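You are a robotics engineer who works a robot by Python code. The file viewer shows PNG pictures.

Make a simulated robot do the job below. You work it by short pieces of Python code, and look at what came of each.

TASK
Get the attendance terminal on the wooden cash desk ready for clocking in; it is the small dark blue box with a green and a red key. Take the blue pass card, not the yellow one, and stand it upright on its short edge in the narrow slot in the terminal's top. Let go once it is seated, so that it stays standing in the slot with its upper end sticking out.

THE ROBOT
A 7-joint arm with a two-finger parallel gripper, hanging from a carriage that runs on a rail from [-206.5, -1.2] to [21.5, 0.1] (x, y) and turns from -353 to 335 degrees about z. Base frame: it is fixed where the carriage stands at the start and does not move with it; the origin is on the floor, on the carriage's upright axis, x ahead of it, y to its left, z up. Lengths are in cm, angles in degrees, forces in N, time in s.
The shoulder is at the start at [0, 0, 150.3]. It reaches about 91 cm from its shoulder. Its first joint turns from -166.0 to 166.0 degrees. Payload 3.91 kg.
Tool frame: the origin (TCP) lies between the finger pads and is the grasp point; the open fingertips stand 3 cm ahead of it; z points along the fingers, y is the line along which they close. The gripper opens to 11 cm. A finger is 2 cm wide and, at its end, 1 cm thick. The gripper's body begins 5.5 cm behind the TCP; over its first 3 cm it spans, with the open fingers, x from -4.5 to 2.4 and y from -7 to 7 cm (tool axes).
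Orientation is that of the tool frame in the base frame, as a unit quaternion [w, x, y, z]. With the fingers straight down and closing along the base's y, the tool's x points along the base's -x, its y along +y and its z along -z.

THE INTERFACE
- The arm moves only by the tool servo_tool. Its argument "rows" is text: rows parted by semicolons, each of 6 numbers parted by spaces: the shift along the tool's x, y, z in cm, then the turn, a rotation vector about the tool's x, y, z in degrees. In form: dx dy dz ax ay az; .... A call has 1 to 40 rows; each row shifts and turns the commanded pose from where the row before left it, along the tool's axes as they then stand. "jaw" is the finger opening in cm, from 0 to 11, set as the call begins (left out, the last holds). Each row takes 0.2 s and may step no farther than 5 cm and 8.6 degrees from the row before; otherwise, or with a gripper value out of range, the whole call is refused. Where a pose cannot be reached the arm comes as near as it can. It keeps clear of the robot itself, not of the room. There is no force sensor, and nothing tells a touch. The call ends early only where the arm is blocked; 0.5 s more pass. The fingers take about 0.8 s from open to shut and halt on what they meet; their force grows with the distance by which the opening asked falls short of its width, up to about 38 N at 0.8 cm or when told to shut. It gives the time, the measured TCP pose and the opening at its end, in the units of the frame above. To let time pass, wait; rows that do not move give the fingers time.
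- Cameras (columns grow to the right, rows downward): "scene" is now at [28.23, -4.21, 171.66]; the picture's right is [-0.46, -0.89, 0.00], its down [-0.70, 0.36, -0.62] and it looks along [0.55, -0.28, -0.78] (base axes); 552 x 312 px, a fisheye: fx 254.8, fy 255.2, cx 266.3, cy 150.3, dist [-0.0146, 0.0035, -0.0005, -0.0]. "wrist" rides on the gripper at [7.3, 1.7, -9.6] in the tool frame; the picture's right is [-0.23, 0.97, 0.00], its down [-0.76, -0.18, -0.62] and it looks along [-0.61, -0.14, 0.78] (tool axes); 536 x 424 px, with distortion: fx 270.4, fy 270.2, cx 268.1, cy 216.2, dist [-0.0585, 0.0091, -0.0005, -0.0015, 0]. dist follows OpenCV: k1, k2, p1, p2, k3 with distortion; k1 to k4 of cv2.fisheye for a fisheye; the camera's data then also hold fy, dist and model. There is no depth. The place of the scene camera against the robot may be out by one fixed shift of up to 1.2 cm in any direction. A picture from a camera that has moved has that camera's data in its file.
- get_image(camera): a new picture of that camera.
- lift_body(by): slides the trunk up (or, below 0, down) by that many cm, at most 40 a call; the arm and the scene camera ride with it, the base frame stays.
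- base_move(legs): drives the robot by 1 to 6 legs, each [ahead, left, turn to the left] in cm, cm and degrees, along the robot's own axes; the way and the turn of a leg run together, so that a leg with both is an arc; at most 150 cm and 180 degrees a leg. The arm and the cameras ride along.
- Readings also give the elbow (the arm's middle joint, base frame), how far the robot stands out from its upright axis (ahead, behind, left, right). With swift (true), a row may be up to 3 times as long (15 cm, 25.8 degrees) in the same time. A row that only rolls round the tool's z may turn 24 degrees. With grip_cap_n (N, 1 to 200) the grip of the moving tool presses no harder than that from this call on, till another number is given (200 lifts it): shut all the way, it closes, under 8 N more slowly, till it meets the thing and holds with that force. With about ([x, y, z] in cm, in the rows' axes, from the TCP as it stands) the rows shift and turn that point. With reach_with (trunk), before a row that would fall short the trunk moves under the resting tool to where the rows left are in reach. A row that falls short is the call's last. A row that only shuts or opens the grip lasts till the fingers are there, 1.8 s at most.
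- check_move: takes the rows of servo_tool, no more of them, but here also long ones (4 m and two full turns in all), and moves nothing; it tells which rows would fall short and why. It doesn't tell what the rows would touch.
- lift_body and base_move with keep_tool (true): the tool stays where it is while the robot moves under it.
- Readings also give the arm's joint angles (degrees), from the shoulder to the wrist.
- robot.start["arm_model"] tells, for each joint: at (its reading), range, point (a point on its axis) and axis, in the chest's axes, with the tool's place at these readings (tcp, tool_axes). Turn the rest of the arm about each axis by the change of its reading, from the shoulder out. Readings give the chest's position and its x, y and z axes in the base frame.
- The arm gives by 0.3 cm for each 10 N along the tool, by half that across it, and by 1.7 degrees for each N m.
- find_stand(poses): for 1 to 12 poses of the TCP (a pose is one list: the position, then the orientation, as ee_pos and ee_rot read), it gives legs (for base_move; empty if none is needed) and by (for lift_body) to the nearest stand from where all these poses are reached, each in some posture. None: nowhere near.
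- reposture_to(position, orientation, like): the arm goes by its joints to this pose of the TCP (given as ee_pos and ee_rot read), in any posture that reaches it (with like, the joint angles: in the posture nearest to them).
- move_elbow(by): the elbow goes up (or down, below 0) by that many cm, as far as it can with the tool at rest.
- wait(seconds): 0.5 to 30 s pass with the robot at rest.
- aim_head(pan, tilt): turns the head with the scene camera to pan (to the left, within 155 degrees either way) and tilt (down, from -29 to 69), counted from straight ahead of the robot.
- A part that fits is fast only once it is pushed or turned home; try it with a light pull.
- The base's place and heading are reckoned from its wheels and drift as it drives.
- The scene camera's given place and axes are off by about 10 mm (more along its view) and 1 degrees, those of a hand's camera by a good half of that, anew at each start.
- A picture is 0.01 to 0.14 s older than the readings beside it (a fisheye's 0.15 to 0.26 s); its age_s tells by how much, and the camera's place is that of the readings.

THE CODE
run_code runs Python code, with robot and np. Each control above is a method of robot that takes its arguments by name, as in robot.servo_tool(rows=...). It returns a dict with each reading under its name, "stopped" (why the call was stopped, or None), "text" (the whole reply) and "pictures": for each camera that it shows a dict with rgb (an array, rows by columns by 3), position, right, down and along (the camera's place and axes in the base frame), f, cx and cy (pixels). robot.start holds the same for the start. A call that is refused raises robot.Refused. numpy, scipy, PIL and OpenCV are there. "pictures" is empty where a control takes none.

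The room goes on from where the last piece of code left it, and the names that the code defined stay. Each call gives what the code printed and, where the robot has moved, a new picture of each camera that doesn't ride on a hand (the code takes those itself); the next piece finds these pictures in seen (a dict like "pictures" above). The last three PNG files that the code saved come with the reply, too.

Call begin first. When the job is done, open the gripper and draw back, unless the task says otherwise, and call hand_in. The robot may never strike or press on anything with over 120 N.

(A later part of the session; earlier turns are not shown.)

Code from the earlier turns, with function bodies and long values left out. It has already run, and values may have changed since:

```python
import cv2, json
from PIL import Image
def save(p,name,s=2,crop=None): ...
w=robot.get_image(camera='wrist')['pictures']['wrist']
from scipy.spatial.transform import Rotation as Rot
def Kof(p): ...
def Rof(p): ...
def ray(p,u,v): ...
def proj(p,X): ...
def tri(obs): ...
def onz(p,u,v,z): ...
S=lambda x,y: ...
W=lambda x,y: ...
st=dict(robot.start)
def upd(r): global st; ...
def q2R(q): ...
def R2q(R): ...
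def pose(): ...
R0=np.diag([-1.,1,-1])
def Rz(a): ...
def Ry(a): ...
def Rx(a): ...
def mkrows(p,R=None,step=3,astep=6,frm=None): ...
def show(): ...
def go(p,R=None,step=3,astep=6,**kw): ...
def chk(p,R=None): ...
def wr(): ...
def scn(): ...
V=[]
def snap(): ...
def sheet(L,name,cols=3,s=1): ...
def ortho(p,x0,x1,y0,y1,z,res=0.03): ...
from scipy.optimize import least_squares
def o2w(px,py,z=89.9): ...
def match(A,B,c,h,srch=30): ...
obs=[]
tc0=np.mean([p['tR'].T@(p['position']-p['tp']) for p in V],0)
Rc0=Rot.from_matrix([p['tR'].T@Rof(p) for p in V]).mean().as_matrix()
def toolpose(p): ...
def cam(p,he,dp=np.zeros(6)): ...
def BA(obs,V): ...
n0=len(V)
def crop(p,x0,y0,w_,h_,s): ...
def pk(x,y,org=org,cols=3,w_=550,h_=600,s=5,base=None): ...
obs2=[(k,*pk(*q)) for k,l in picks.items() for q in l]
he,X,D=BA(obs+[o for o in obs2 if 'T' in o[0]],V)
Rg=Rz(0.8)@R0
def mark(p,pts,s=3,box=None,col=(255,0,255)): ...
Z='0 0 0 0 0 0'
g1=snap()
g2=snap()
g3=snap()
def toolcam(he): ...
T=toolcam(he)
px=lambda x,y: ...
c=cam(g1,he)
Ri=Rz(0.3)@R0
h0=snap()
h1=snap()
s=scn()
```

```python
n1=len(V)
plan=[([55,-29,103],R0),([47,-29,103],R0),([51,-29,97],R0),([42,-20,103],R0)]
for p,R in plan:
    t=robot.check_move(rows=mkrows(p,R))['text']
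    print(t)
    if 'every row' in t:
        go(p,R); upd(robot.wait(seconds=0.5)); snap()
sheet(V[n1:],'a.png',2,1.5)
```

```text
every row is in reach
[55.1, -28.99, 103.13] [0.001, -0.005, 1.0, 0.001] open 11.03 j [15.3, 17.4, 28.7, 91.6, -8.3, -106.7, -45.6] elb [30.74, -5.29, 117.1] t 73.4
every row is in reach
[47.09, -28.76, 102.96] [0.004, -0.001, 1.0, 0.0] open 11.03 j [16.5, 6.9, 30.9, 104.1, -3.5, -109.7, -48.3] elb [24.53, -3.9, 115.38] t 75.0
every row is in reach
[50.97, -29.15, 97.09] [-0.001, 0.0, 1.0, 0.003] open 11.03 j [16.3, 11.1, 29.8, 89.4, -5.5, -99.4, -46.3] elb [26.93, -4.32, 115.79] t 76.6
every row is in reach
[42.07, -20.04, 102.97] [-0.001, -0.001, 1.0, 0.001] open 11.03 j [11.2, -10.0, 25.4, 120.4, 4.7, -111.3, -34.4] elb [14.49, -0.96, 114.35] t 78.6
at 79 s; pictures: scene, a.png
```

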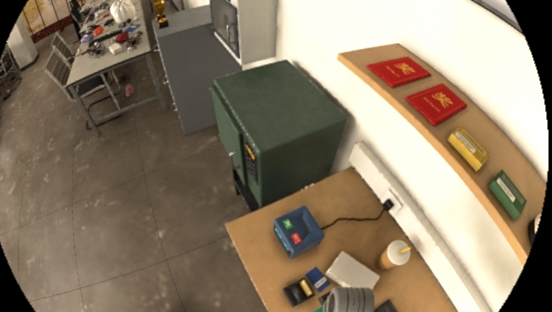

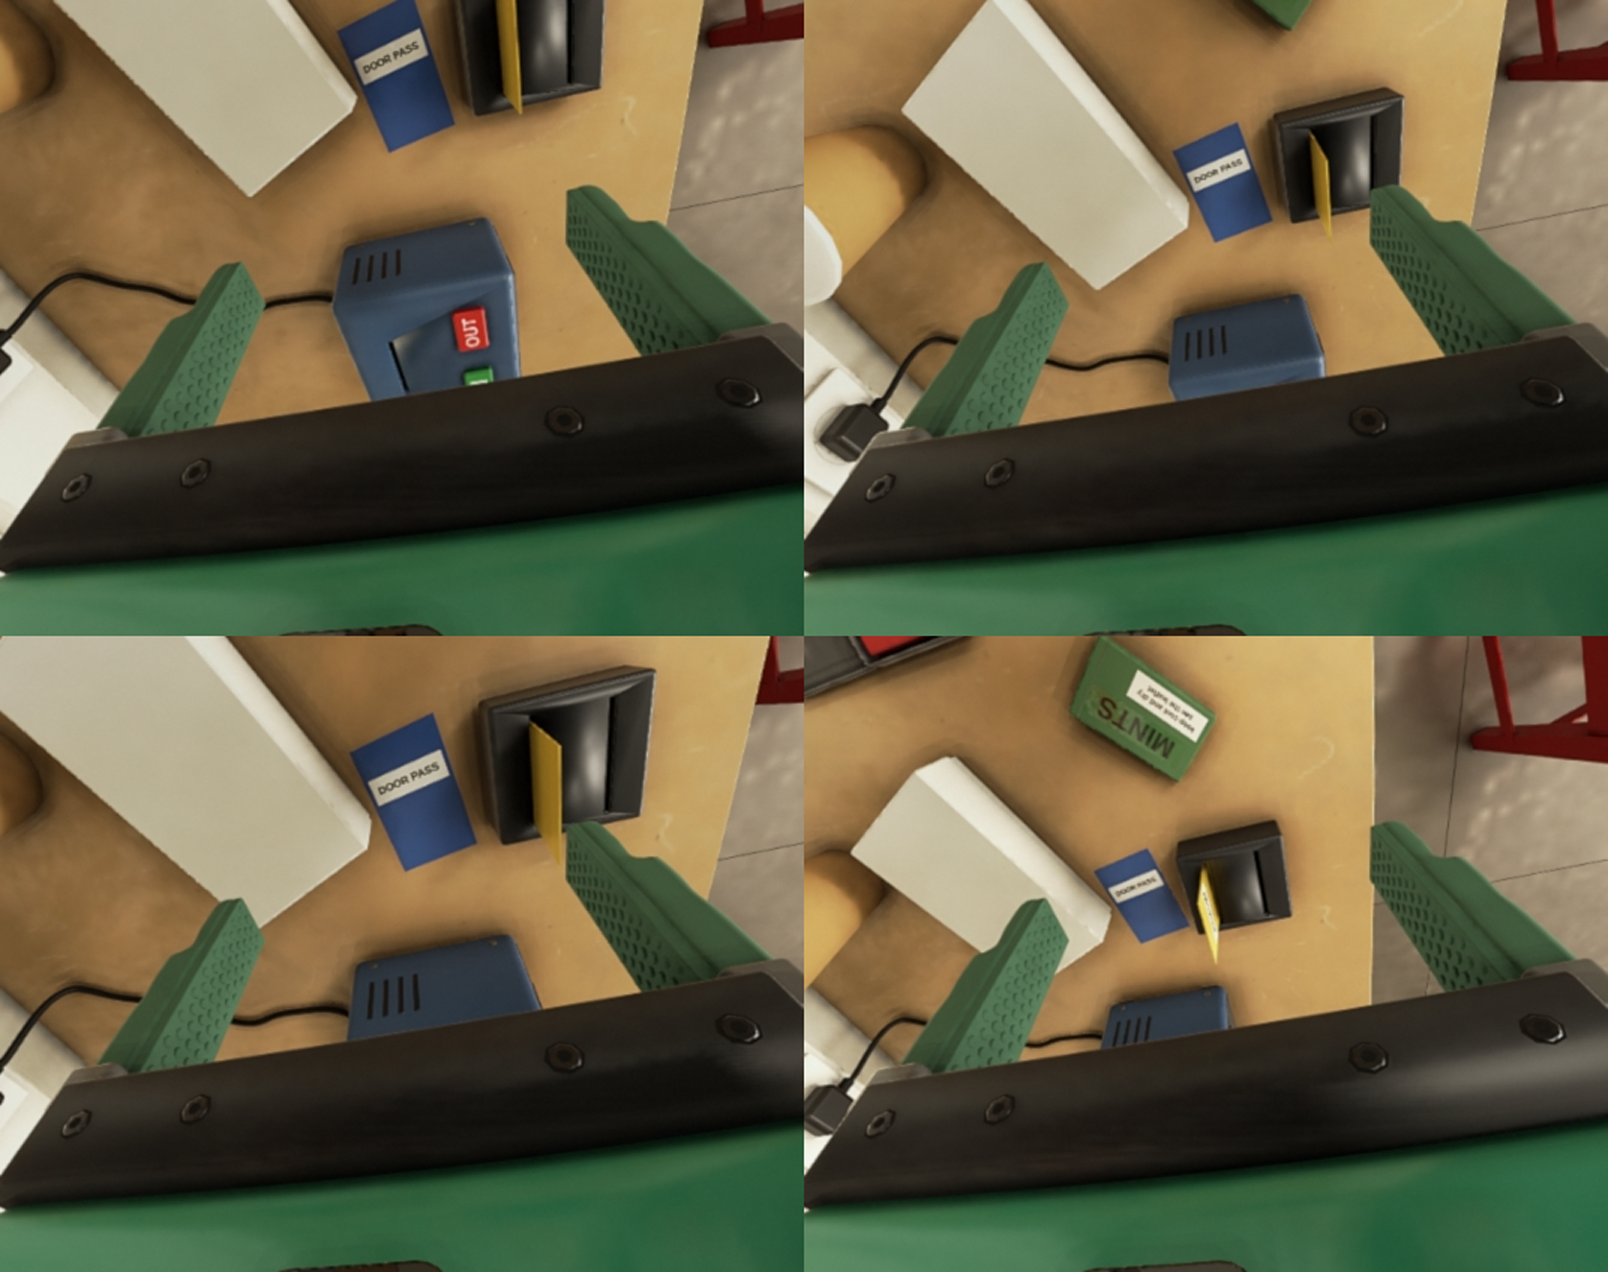

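```python
from scipy.ndimage import map_coordinates
def quad(p,init):
    # subpixel corners of blue card; init 4x2 px
    f=p['rgb'].astype(float); g=(f[...,2]-f[...,0])
    P=np.array(init,float)
    for it in range(3):
        L=[]
        for i in range(4):
            a,b=P[i],P[(i+1)%4]; d=(b-a)/np.linalg.norm(b-a); n=np.array([-d[1],d[0]])
            if n@((a+b)/2-P.mean(0))<0:n=-n
            pts=[]
            for t in np.linspace(.1,.9,25):
                s=np.linspace(-3.5,3.5,57); q=a+(b-a)*t+s[:,None]*n
                v=map_coordinates(g,[q[:,1],q[:,0]],order=1); m=(v[:8].mean()+v[-8:].mean())/2
                if v[:8].mean()-v[-8:].mean()<40: continue
                k=np.argmax(v<m); pts.append(q[k-1]+(q[k]-q[k-1])*(v[k-1]-m)/(v[k-1]-v[k]+1e-9))
            vx,vy,x0,y0=cv2.fitLine(np.array(pts,np.float32),cv2.DIST_HUBER,0.3,.01,.01).ravel()
            L.append(np.cross([x0,y0,1],[x0+vx,y0+vy,1]))
        P=np.array([(lambda h:h[:2]/h[2])(np.cross(L[i-1],L[i])) for i in range(4)])
    return P
def pk2(x,y):
    i=int(x//804)+2*int(y//636); return n1+i,np.array([(x%804+.5)/1.5-.5,(y%636+.5)/1.5-.5])
cor=[[(1173,150),(1238,123),(1272,221),(1216,242)],[(350,750),(433,713),(477,843),(405,871)],[(1095,868),(1147,848),(1188,927),(1141,943)],[(338,31),(415,1),(455,125),(389,153)]]
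obs3=[]
for cs in cor:
    i=pk2(*cs[0])[0]; Q=quad(V[i],[pk2(*q)[1] for q in cs])
    obs3+=[('c%d'%k,i,Q[k]) for k in range(4)]
he,X,D=BA(obs+[o for o in obs2 if 'T' in o[0]]+obs3,V)
C=[cam(p,he,d) for p,d in zip(V,D)]
cc=np.array([X['c%d'%k] for k in range(4)]); print(np.linalg.norm(cc-np.roll(cc,1,0),axis=1))
def t2(*qs): return tri([(C[pk2(*q)[0]],*pk2(*q)[1]) for q in qs])
print('box top corners',t2((250,195),(1098,289),(1058,966)),t2((351,112),(1187,226),(366,847),(1101,944)),t2((901,108),(851,850)))
print('holder top',t2((1292,223),(504,845),(475,115)),t2((1402,97),(655,672),(1282,836)))
print('yellow top',t2((521,115),(1331,238),(1216,964)),t2((1326,152),(562,745),(1197,893)))
```

```text
he [-0.47 -0.06  0.12 -0.05 -0.59  0.09] sd [0.1  0.1  0.14 0.25 0.25 0.21] rms px 0.13802456389738474
N [ 73.5 -26.6  90.4] [0.06 0.04 0.17]
O [ 68.59 -26.61  90.39] [0.04 0.03 0.16]
T [ 66.83 -26.6   90.4 ] [0.03 0.03 0.16]
bT0 [ 48.87 -18.24  88.88] [0.04 0.05 0.18]
bT1 [ 54.32 -18.16  88.93] [0.06 0.05 0.18]
c0 [ 48.69 -31.71  80.21] [0.09 0.08 0.27]
c1 [ 47.82 -26.42  79.98] [0.09 0.07 0.26]
c2 [ 56.21 -24.98  80.13] [0.13 0.07 0.28]
c3 [ 57.12 -30.24  80.16] [0.14 0.08 0.3 ]
s0 [ 67.71 -32.62  89.8 ] [0.04 0.04 0.17]
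s1 [ 73.71 -32.6   89.67] [0.07 0.05 0.18]
yT0 [ 48.87 -22.25  88.91] [0.05 0.07 0.19]
yT1 [ 54.36 -22.18  88.94] [0.06 0.07 0.18]
[8.56 5.37 8.52 5.34]
box top corners (array([ 58.73, -41.68,  79.6 ]), array([1.06, 1.  , 1.42])) (array([ 52.7 , -31.42,  85.53]), array([0.11, 0.13, 0.11, 0.12])) (array([ 40.78, -46.68,  85.02]), array([0., 0.]))
holder top (array([ 55.08, -23.79,  83.6 ]), array([0.03, 0.05, 0.06])) (array([ 47.96, -15.62,  83.13]), array([0.07, 0.03, 0.06]))
yellow top (array([ 54.23, -22.06,  88.86]), array([0.12, 0.25, 0.13])) (array([ 48.67, -21.99,  88.45]), array([0.08, 0.32, 0.26]))
at 79 s; pictures: none, as the robot has not moved
```

```python
def grid(im,x0,y1,res,step=5):
    im=im.copy()
    for x in np.arange(np.ceil(x0/step)*step,x0+im.shape[1]*res,step):
        u=int((x-x0)/res); cv2.line(im,(u,0),(u,12),(255,0,0),1); cv2.putText(im,'%d'%x,(u+2,22),0,.45,(255,0,0),1)
        for y in np.arange(np.floor(y1/step)*step,y1-im.shape[0]*res,-step): cv2.circle(im,(u,int((y1-y)/res)),1,(255,0,0),-1)
    for y in np.arange(np.floor(y1/step)*step,y1-im.shape[0]*res,-step):
        v=int((y1-y)/res); cv2.putText(im,'%d'%y,(2,v+4),0,.45,(255,0,0),1)
    return im
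sheet([grid(ortho(C[i],28,84,-56,-2,80.0,0.07),28,-2,0.07) for i in (n1,n1+1,n1+3,n0+4)],'a.png',2)
```

```text
at 79 s; pictures: a.png
```

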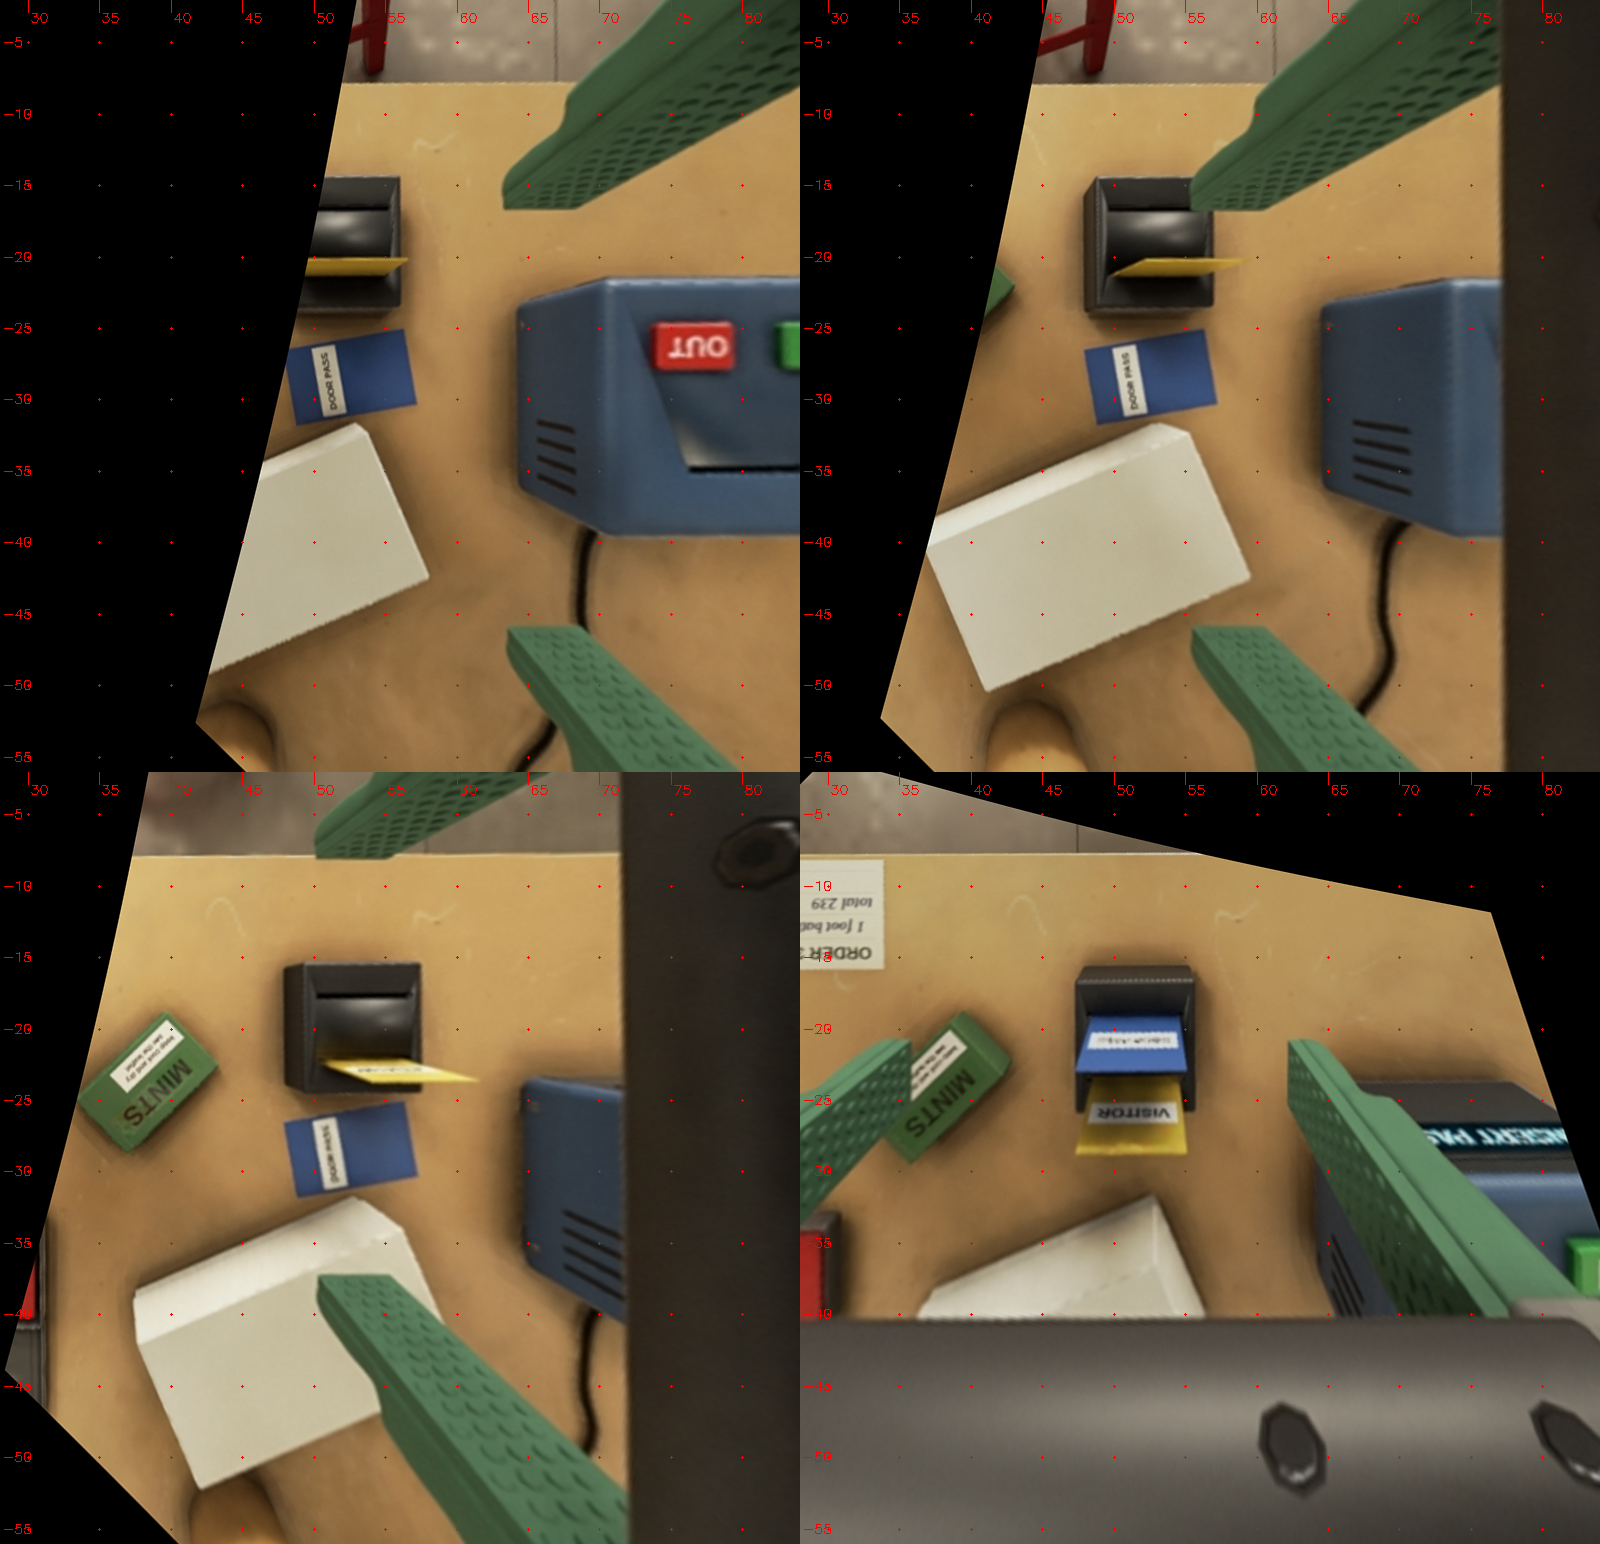

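```python
r=upd(robot.aim_head(pan=25,tilt=69)); s1=scn(); save(s1,'a.png',2.5)
RA=Rx(-90)@R0; RB=Rx(-90)@Rz(180)@R0
for nm,R in (('A',RA),('B',RB)):
  for x in (42,61):
    ps=[[x,-3.9,80.2,*R2q(R)],[x,3,80.2,*R2q(R)],[x,-8,92,*R2q(R)]]
    print(nm,x,robot.find_stand(poses=[[float(v) for v in p] for p in ps])['text'])
print('red',tri([(w,780/2,170/2),(C[n1+3],(1608-804)/1.5,(760-636)/1.5)]))
```

```text
A 42 legs: []
by: -30.0
A 61 legs: [[3.36, 0.0, 0.0]]
by: -40.0
B 42 legs: []
by: -30.0
B 61 legs: [[3.36, 0.0, 0.0]]
by: -40.0
red (array([66.51, 50.24, 34.78]), array([0.4, 0.4]))
at 81 s; pictures: scene, a.png
```

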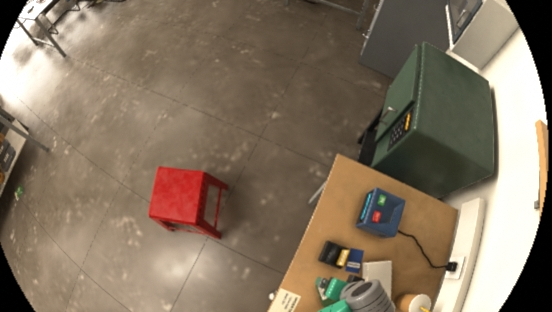

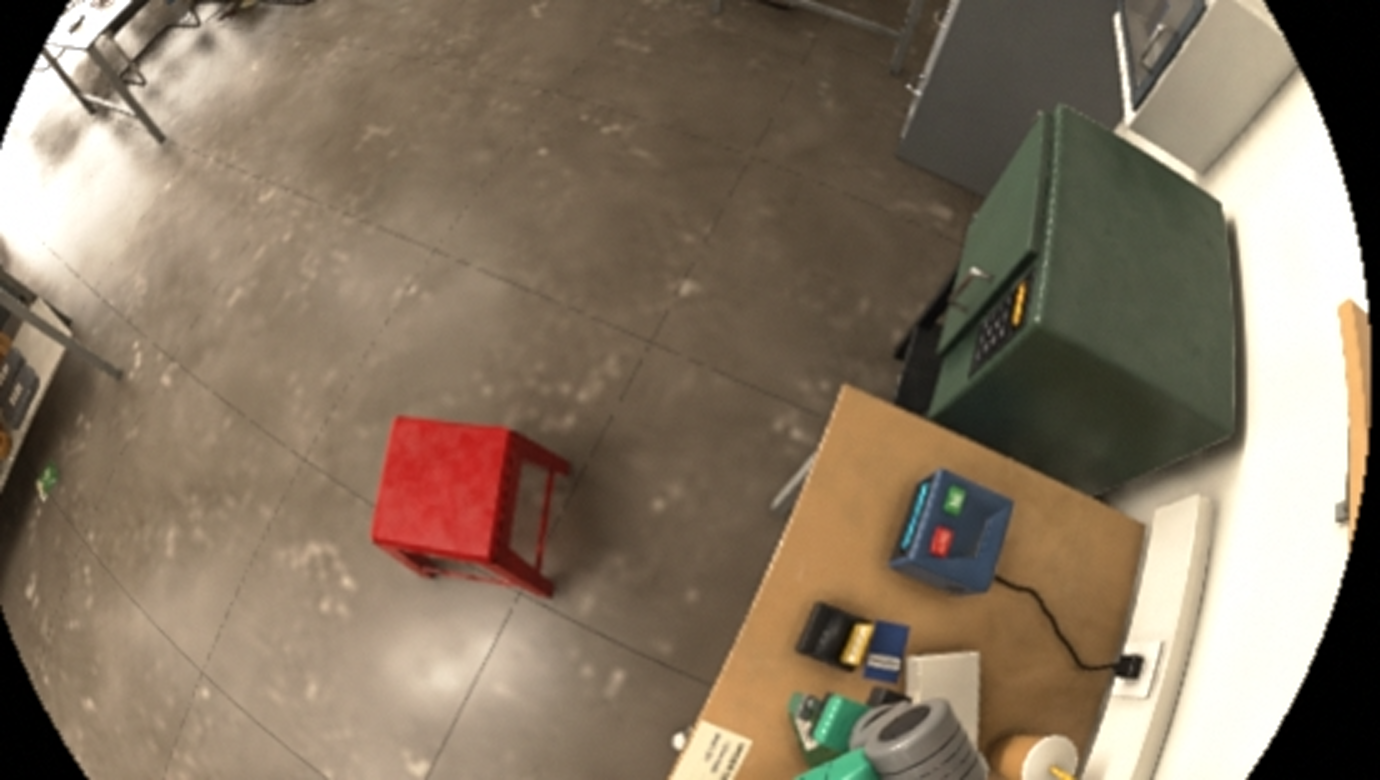

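```python
upd(robot.aim_head(pan=-40,tilt=69))
cc=np.array([X['c%d'%k] for k in range(4)]); c0=cc.mean(0)
ax=(cc[2]+cc[3]-cc[0]-cc[1]); yaw=np.degrees(np.arctan2(ax[1],ax[0])); print(c0,yaw)
Rp=Rz(yaw+90)@R0; pp=c0+Rp[:,0]*0.15
go([pp[0],pp[1],103],R0)
chk([pp[0],pp[1],98],Rp)
go([pp[0],pp[1],98],Rp,jaw=10,grip_cap_n=200)
go([pp[0],pp[1],90],Rp,step=1.5); upd(robot.wait(seconds=0.5)); k0=snap()
c=cam(k0,he)
Image.fromarray(mark(c,list(cc)+[np.r_[(c['P']+c['R']@[x,y,3])[:2],80.0] for x in(-1,1) for y in(-5,5)],2)).save('a.png')
```

```text
[ 52.46 -28.34  80.12] 9.828834824138422
[52.46, -28.61, 103.0] [-0.001, 0.004, 1.0, -0.001] open 11.03 j [12.6, 14.0, 32.3, 96.4, -7.8, -108.1, -46.0] elb [28.48, -4.57, 116.29] t 84.1
every row is in reach
[52.4, -28.42, 98.01] [0.0, 0.766, -0.642, -0.002] open 10.01 j [23.2, 11.4, 19.5, 89.7, -3.9, -100.7, -142.8] elb [27.04, -5.31, 116.0] t 87.8
[52.4, -28.35, 89.97] [0.0, 0.765, -0.644, -0.001] open 10.01 j [23.9, 11.8, 19.4, 75.8, -3.9, -86.9, -142.4] elb [27.02, -5.38, 116.01] t 89.4
at 90 s; pictures: scene, a.png
```

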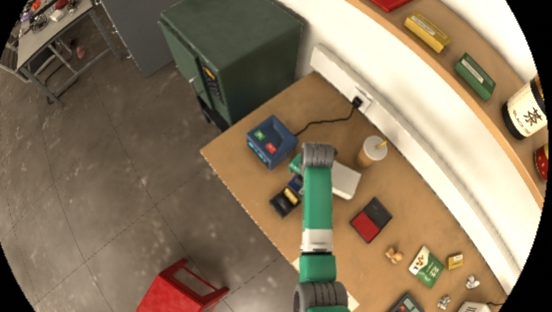

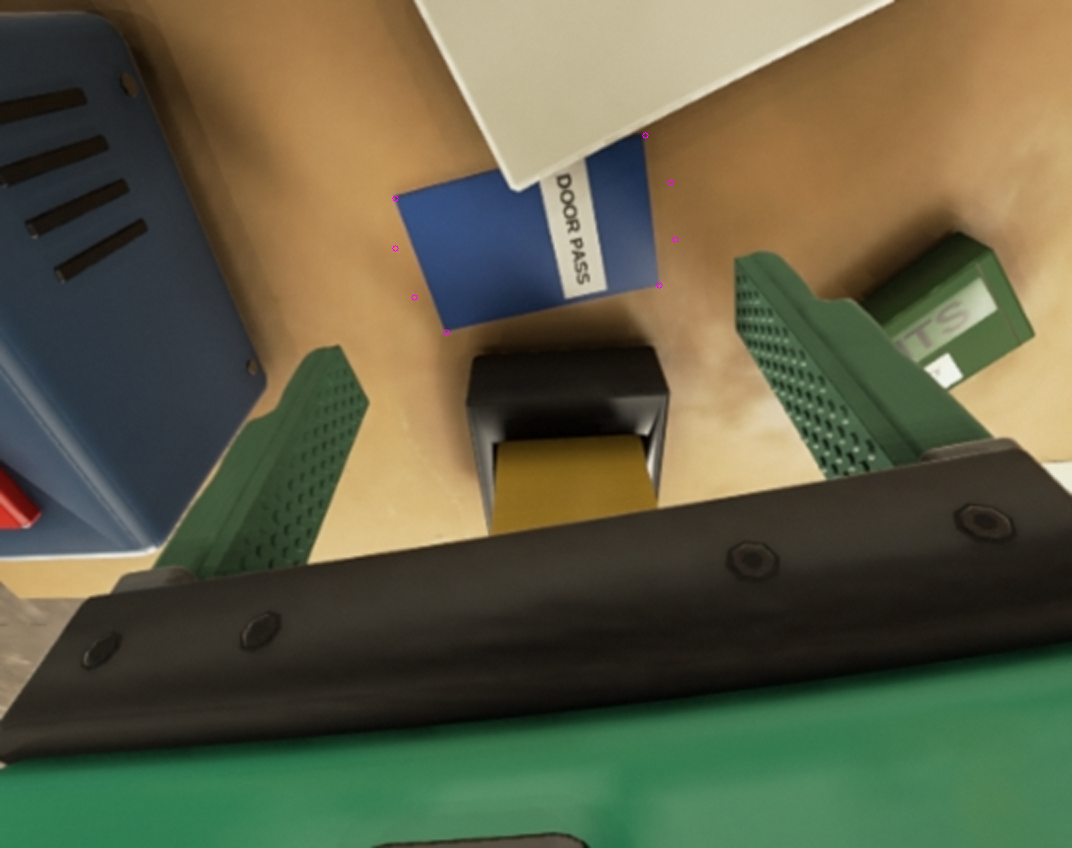

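```python
def rel(d,n=1,a=(0,0,0),**kw):
    # base-frame shift d (cm) and base-frame rotvec a (deg), relative to the commanded pose
    P,R=pose(); rv=np.radians(a); R1=Rot.from_rotvec(rv).as_matrix()@R
    d=np.array(d,float); rows=mkrows(P+d,R1,step=max(np.linalg.norm(d),1e-6)/n*1.0001,astep=max(np.linalg.norm(a),1e-6)/n*1.0001)
    return upd(robot.servo_tool(rows=rows,**kw))
def tilt():
    P,R=pose(); return np.degrees(R[2,:2])
go([pp[0],pp[1],85.5],Rp,step=1); go([pp[0],pp[1],83.6],Rp,step=0.5); upd(robot.wait(seconds=0.5)); k1=snap()
print(st['ee_pos'],tilt())
for i in range(6):
    rel([0,0,-0.1]); upd(robot.wait(seconds=0.5)); print(i,st['ee_pos'],tilt(),st['opening'])
k2=snap(); sheet([crop(p,130,60,300,200,3) for p in (k1,k2)],'a.png',1)
```

```text
[52.5, -28.54, 85.53] [0.0, 0.765, -0.644, 0.0] open 10.01 j [25.2, 14.0, 19.5, 65.4, -4.7, -78.5, -142.9] elb [28.2, -6.14, 116.39] t 91.4
[52.75, -28.53, 83.72] [0.001, 0.765, -0.644, 0.0] open 10.01 j [26.0, 15.4, 19.5, 60.1, -5.3, -74.7, -143.1] elb [28.94, -6.49, 116.73] t 92.6
[52.75, -28.53, 83.73] [0. 0.]
0 [52.6, -28.62, 83.59] [0. 0.] 10.01
1 [52.67, -28.55, 83.47] [0. 0.] 10.01
2 [52.67, -28.51, 83.21] [0. 0.] 10.01
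3 [52.67, -28.51, 83.21] [0. 0.] 10.01
4 [52.7, -28.55, 83.22] [0. 0.] 10.01
5 [52.64, -28.6, 83.11] [0. 0.] 10.01
at 99 s; pictures: scene, a.png
```

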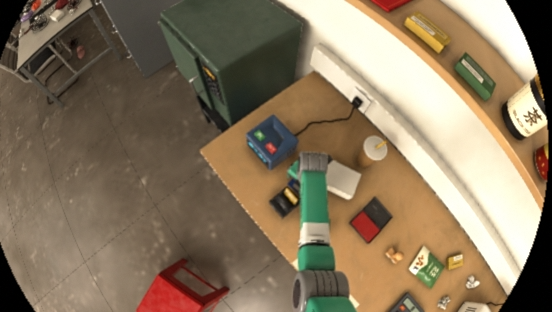

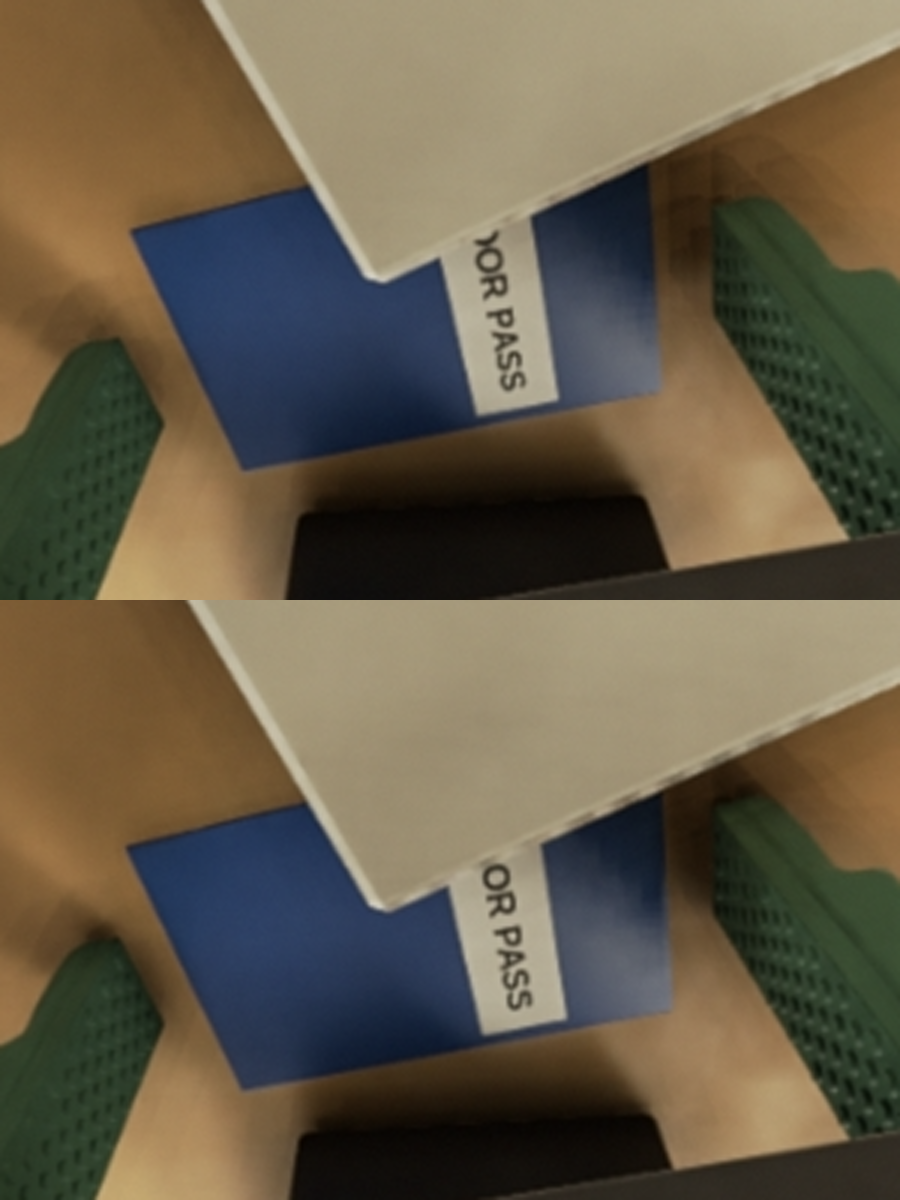

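```python
def cardfit(p,x0,free=(0,1,2,3,4,5),dims=(8.56,5.38),segs=None,dbg=None,thr=35):
    # card pose in tool frame: x=(tx,ty,tz,rx,ry,rz); card frame u along length, v across. edge points from blue-ness
    f=p['rgb'].astype(float); g=(f[...,2]-f[...,0])
    L,Wd=dims[0]/2,dims[1]/2
    cs=np.array([[-L,-Wd,0],[-L,Wd,0],[L,Wd,0],[L,-Wd,0]])
    t,R=x0
    for it in range(3):
        E=[]
        cen=proj(T,t)[0]
        for i in range(4):
            a,b=cs[i],cs[(i+1)%4]
            for tt in np.linspace(.04,.96,40):
                if segs and not any(lo<=tt<=hi for lo,hi in segs[i]): continue
                m=a+(b-a)*tt; uv,uv2=proj(T,[t+R@m,t+R@(m+(b-a)*.01)])
                d=(uv2-uv)/np.linalg.norm(uv2-uv); n=np.array([-d[1],d[0]])
                if n@(uv-cen)<0:n=-n
                r_=7 if it==0 else 3.5
                s=np.linspace(-r_,r_,57); q=uv+s[:,None]*n
                v=map_coordinates(g,[q[:,1],q[:,0]],order=1); mm=(v[:8].mean()+v[-8:].mean())/2
                if v[:8].mean()<10 or v[:8].mean()-v[-8:].mean()<thr: continue
                k=np.argmax(v<mm)
                if k==0: continue
                E.append((m,n,q[k-1]+(q[k]-q[k-1])*(v[k-1]-mm)/(v[k-1]-v[k]+1e-9)))
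        M=np.array([e[0] for e in E]);N=np.array([e[1] for e in E]);U=np.array([e[2] for e in E])
        def ap(y):
            x=np.zeros(6);x[list(free)]=y
            return t+x[:3],Rot.from_rotvec(np.radians(x[3:])).as_matrix()@R
        def fn(y):
            t1,R1=ap(y); return ((proj(T,t1+M@R1.T)-U)*N).sum(1)
        s=least_squares(fn,np.zeros(len(free)),loss='cauchy',f_scale=0.3); t,R=ap(s.x)
    if dbg:
        im=mark(p,[[0,0,0]],4)
        for u,v in U: cv2.circle(im,(int((u+.5)*4),int((v+.5)*4)),2,(255,255,0),-1)
        cv2.polylines(im,[((proj(T,t+cs@R.T)+.5)*4).astype(np.int32)],True,(255,0,0),1)
        Image.fromarray(im[100:1150,450:1750]).save(dbg)
    return t,R,len(E),np.median(np.abs(s.fun))
T=toolcam(he)
c=cam(k2,he); cp=(c['R'].T@(c0-c['P']),c['R'].T@Rz(yaw))
sg=[[(.4,1)],[(0,1)],[(0,1)],[(0,.25)]]
t,R,n,e=cardfit(k2,cp,(0,1,2,5),segs=sg); print(t,n,e)
rel([-0.15,0.05,0])
for i in range(6):
    rel([0,0,-0.1]); upd(robot.wait(seconds=0.5)); p=snap()
    t,R,n,e=cardfit(p,(t,R),(0,1,2,5),segs=sg,dbg='a.png'); print(i,st['ee_pos'],tilt(),t.round(3),n,round(e,2))
    if i>=2 and st['ee_pos'][2]>83.1-0.1*(i+1)+0.2: break
```

```text
[-0.17  0.08  2.98] 107 0.05808469473060331
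0 [52.51, -28.45, 82.97] [0.07 0.09] [-0.07 -0.01  2.92] 108 0.06
1 [52.51, -28.45, 82.97] [-0.09  0.07] [-0.07 -0.01  2.93] 106 0.06
2 [52.51, -28.45, 82.97] [-0.09  0.07] [-0.07 -0.01  2.93] 105 0.06
3 [52.51, -28.45, 82.97] [-0.09  0.07] [-0.07 -0.01  2.92] 109 0.07
at 103 s; pictures: scene, a.png
```

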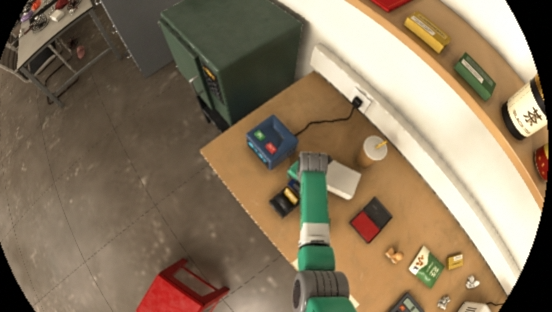

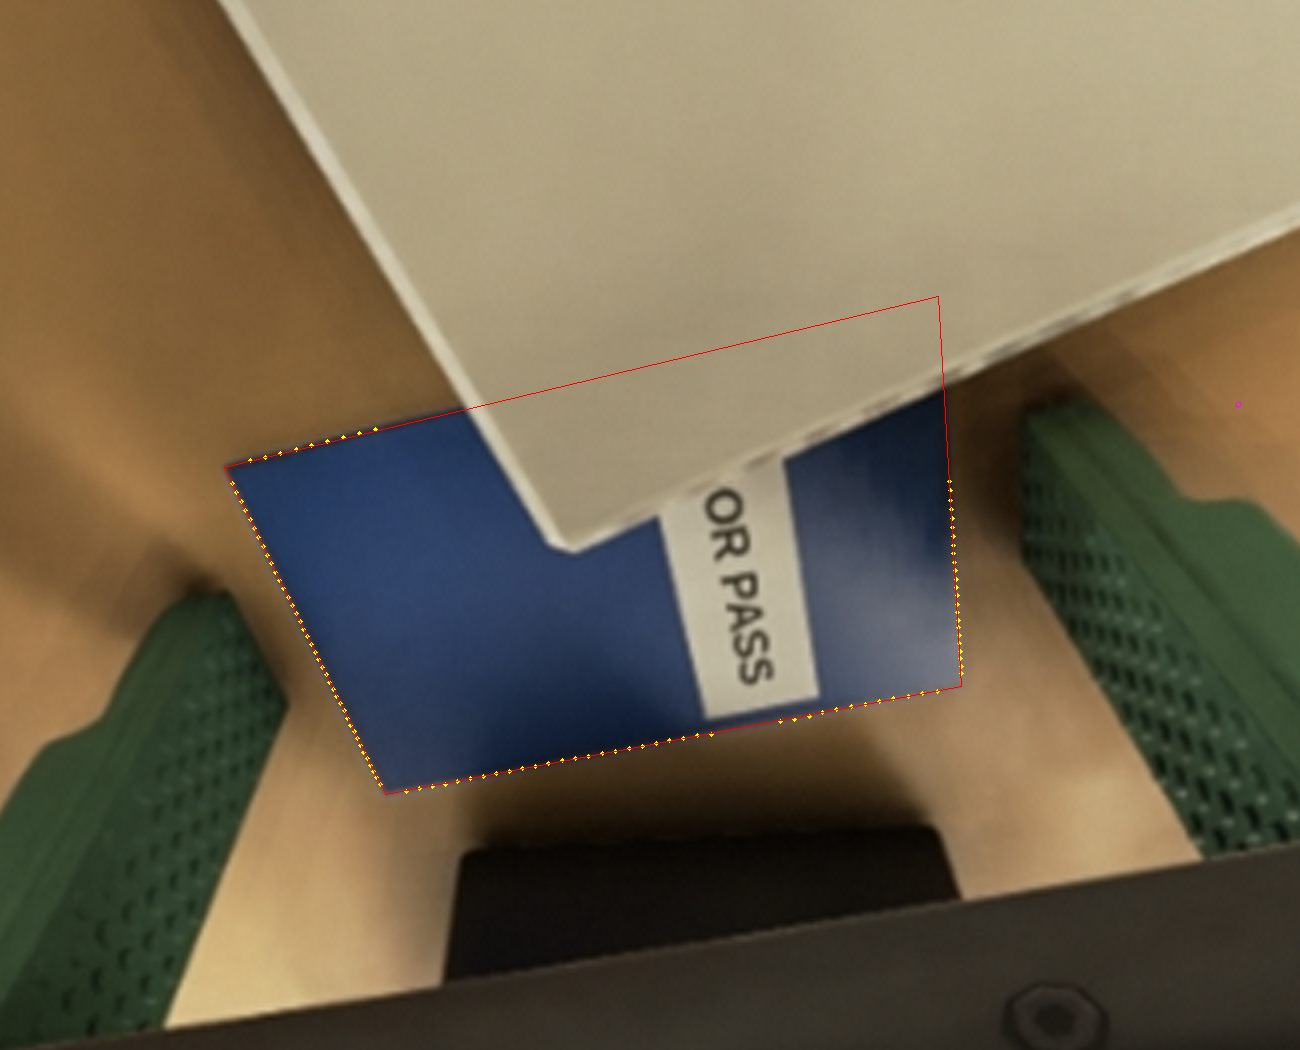

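```python
rel([0,0,0.12])
upd(robot.servo_tool(rows=Z,jaw=9.2)); show()
upd(robot.servo_tool(rows=Z,jaw=8.3)); upd(robot.wait(seconds=0.5)); show(); p=snap()
sg=[[(.72,1)],[(0,1)],[(0,.25)],[(0,.25)]]
t,R,n,e=cardfit(p,(t,R),(0,1,2,5),segs=sg,dbg='a.png'); print(t,n,e)
```

```text
[52.51, -28.52, 83.02] [0.0, 0.765, -0.644, -0.001] open 9.21 j [26.3, 16.0, 19.5, 58.2, -5.5, -73.4, -143.2] elb [29.02, -6.6, 117.0] t 103.7
[52.52, -28.49, 83.02] [0.0, 0.765, -0.644, -0.001] open 8.53 j [26.2, 16.0, 19.5, 58.3, -5.5, -73.4, -143.1] elb [29.02, -6.6, 117.0] t 104.8
[-0.11  0.05  2.91] 61 0.07042535958624282
at 105 s; pictures: scene, a.png
```

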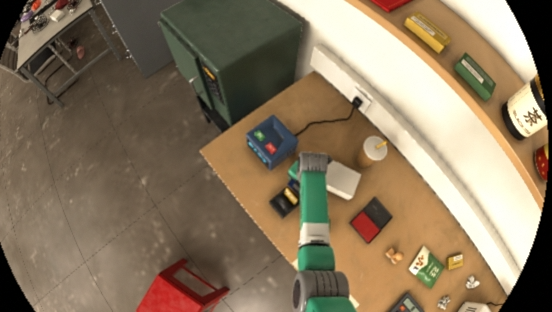

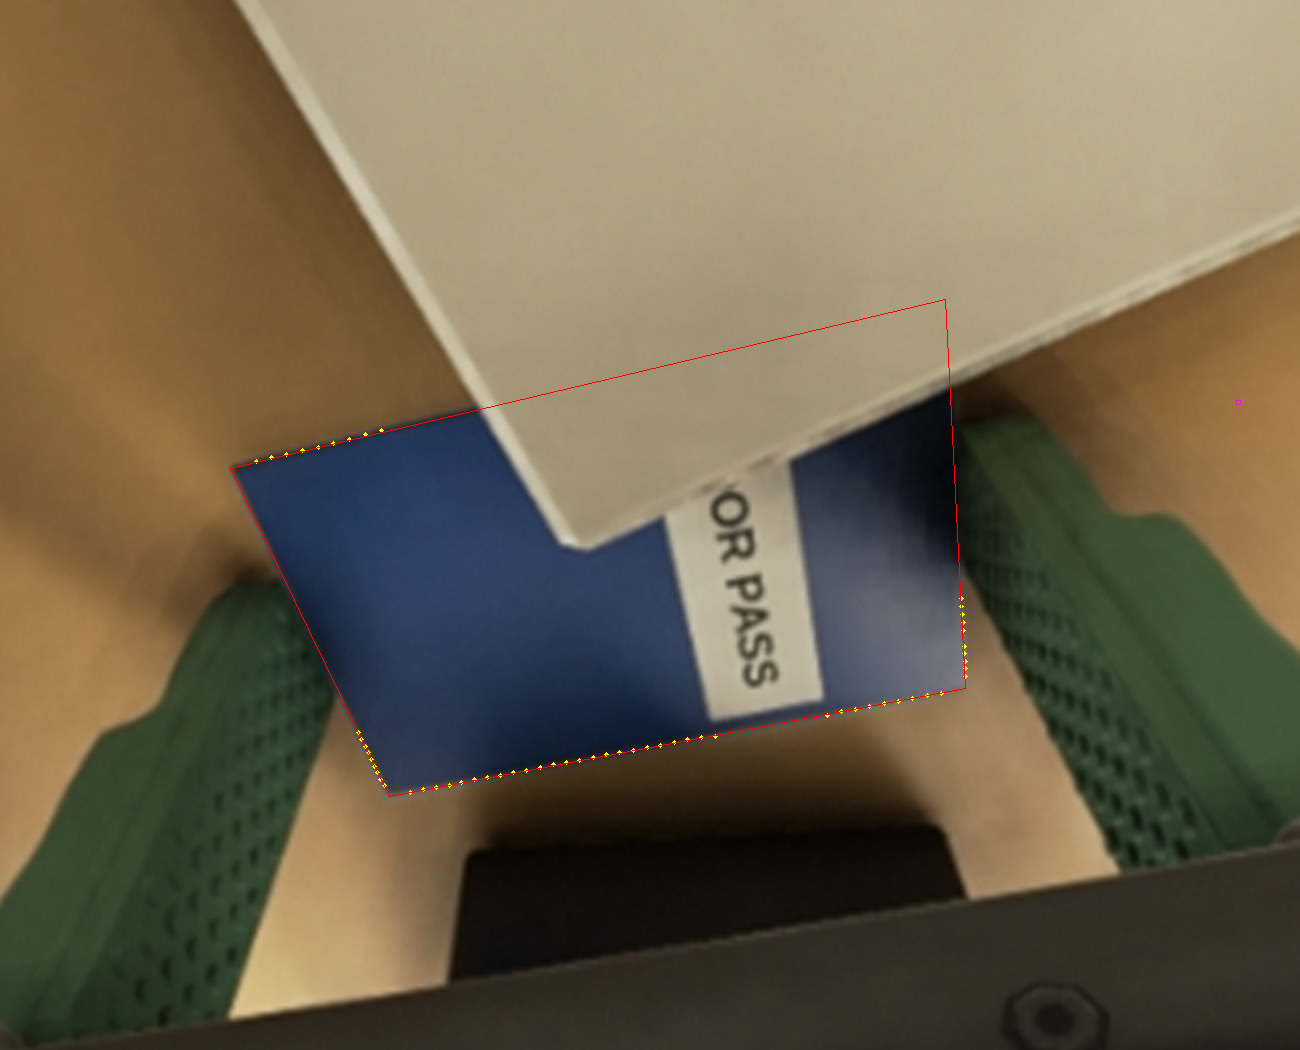

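```python
rel([0,0,1.2],n=8); upd(robot.wait(seconds=2)); show(); p=snap()
t,R,n,e=cardfit(p,(t,R),(0,1,2,5),segs=sg,dbg='a.png'); print(t,n,e)
```

```text
[52.49, -28.44, 83.83] [-0.001, 0.765, -0.644, 0.001] open 8.53 j [25.9, 15.0, 19.4, 61.1, -4.9, -75.3, -143.2] elb [28.51, -6.51, 116.82] t 108.9
[-0.11  0.06  2.88] 67 0.09166515235344122
at 109 s; pictures: scene, a.png
```

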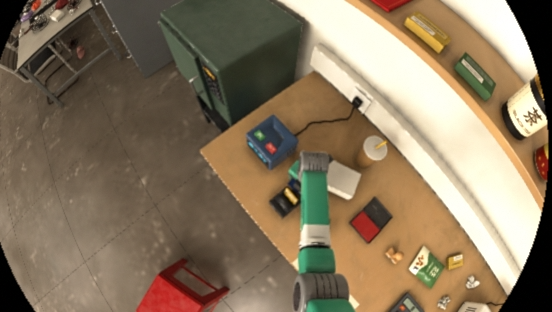

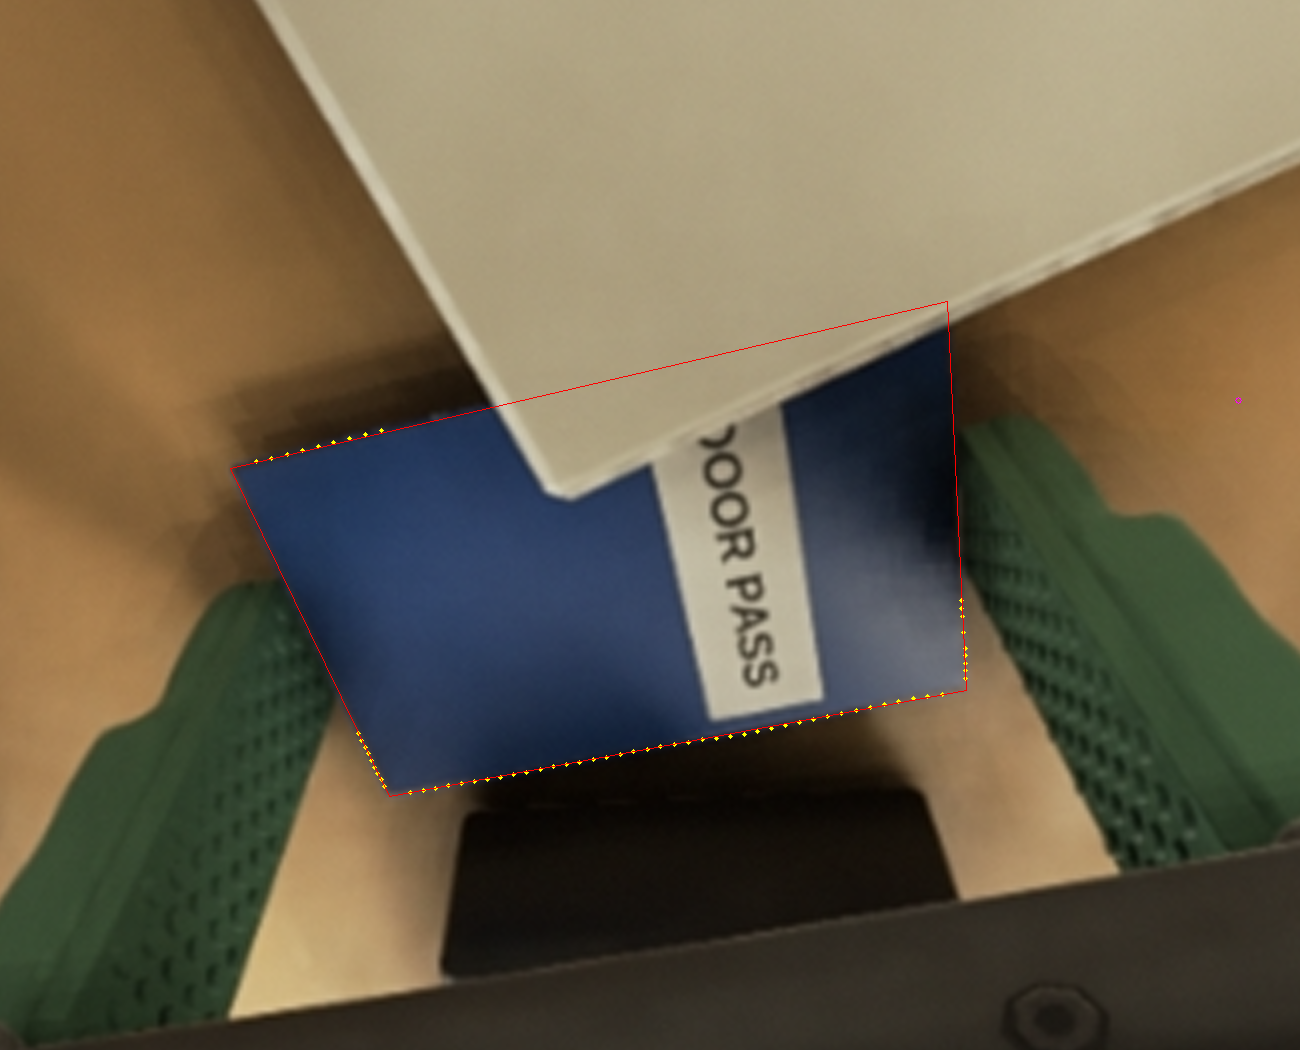

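```python
def held(tag,dbg=None):
    global t,R
    p=snap()
    try:
        t,R,n,e=cardfit(p,(t,R),(0,1,2,5),segs=sg,dbg=dbg); print(tag,t,n,round(e,2),st['opening'])
    except Exception as ex: print(tag,'fit failed',ex); save(p,'a.png'); return False
    return abs(st['opening']-8.53)<0.1
sg=[[(0,.25),(.72,1)],[(0,1)],[(0,.25),(.75,1)],[(0,1)]]
chk([43,-27.5,87.3],Rp)
go([52.5,-28.3,87.3],Rp,step=0.4)
ok=held('up')
if ok: go([43,-27.7,87.3],Rp,step=0.5); ok=held('side')
if ok: go([43,-27.3,87.3],R0,step=0.5,astep=3); ok=held('turned','a.png')
```

```text
every row is in reach
[52.46, -28.23, 87.34] [-0.001, 0.765, -0.644, 0.001] open 8.53 j [24.7, 12.5, 18.9, 70.5, -3.9, -82.2, -142.4] elb [27.45, -5.55, 116.14] t 111.0
up [-0.11  0.06  2.9 ] 111 0.1 8.53
[42.89, -27.82, 87.4] [-0.001, 0.765, -0.644, 0.001] open 8.53 j [27.1, -0.5, 21.0, 85.8, 0.4, -85.2, -147.9] elb [20.16, -2.64, 114.68] t 115.1
side [-0.09  0.06  2.88] 118 0.1 8.53
[43.18, -27.32, 87.44] [0.001, 0.003, 1.0, 0.0] open 8.53 j [26.9, -0.8, 20.3, 86.0, 0.3, -85.1, -46.8] elb [19.95, -2.4, 114.58] t 122.4
turned [-0.1   0.07  2.88] 118 0.09 8.53
at 122 s; pictures: scene, a.png
```

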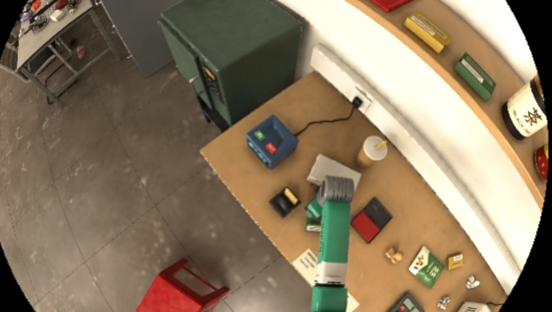

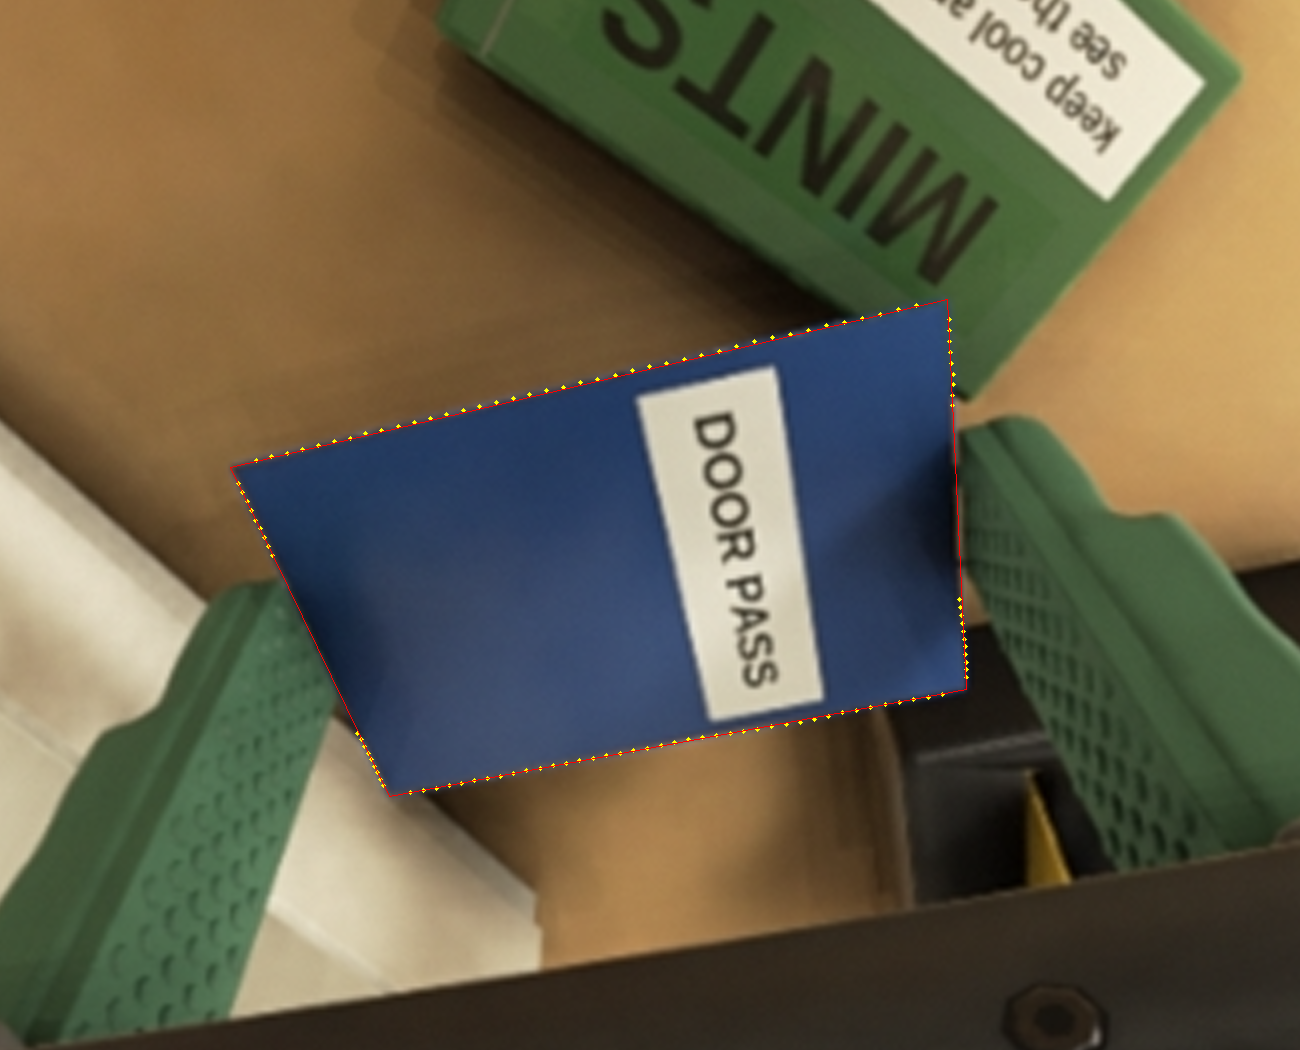

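```python
go([43.3,-13.2,87.3],R0,step=0.5); ok=held('front')
if ok:
    go([43.3,-13.0,83.6],R0,step=0.4); upd(robot.wait(seconds=0.5)); ok=held('low')
p=V[-1]; save(p,'a.png',2)
Image.fromarray(grid(ortho(cam(p,he),36,56,-22,-2,80.0,0.025),36,-2,0.025,1)).save('b.png')
```

```text
[42.93, -13.01, 87.41] [0.001, 0.002, 1.0, 0.0] open 8.53 j [18.7, -15.1, 6.6, 99.8, 1.7, -84.7, -24.8] elb [12.34, 1.67, 114.92] t 128.6
front [-0.11  0.05  2.9 ] 118 0.09 8.53
[43.43, -13.21, 83.52] [0.001, -0.002, 1.0, 0.0] open 8.53 j [18.4, -12.8, 6.7, 91.2, 1.5, -78.4, -25.4] elb [13.56, 1.28, 114.77] t 130.9
low [-0.1   0.05  2.89] 118 0.08 8.53
at 131 s; pictures: scene, a.png, b.png
```

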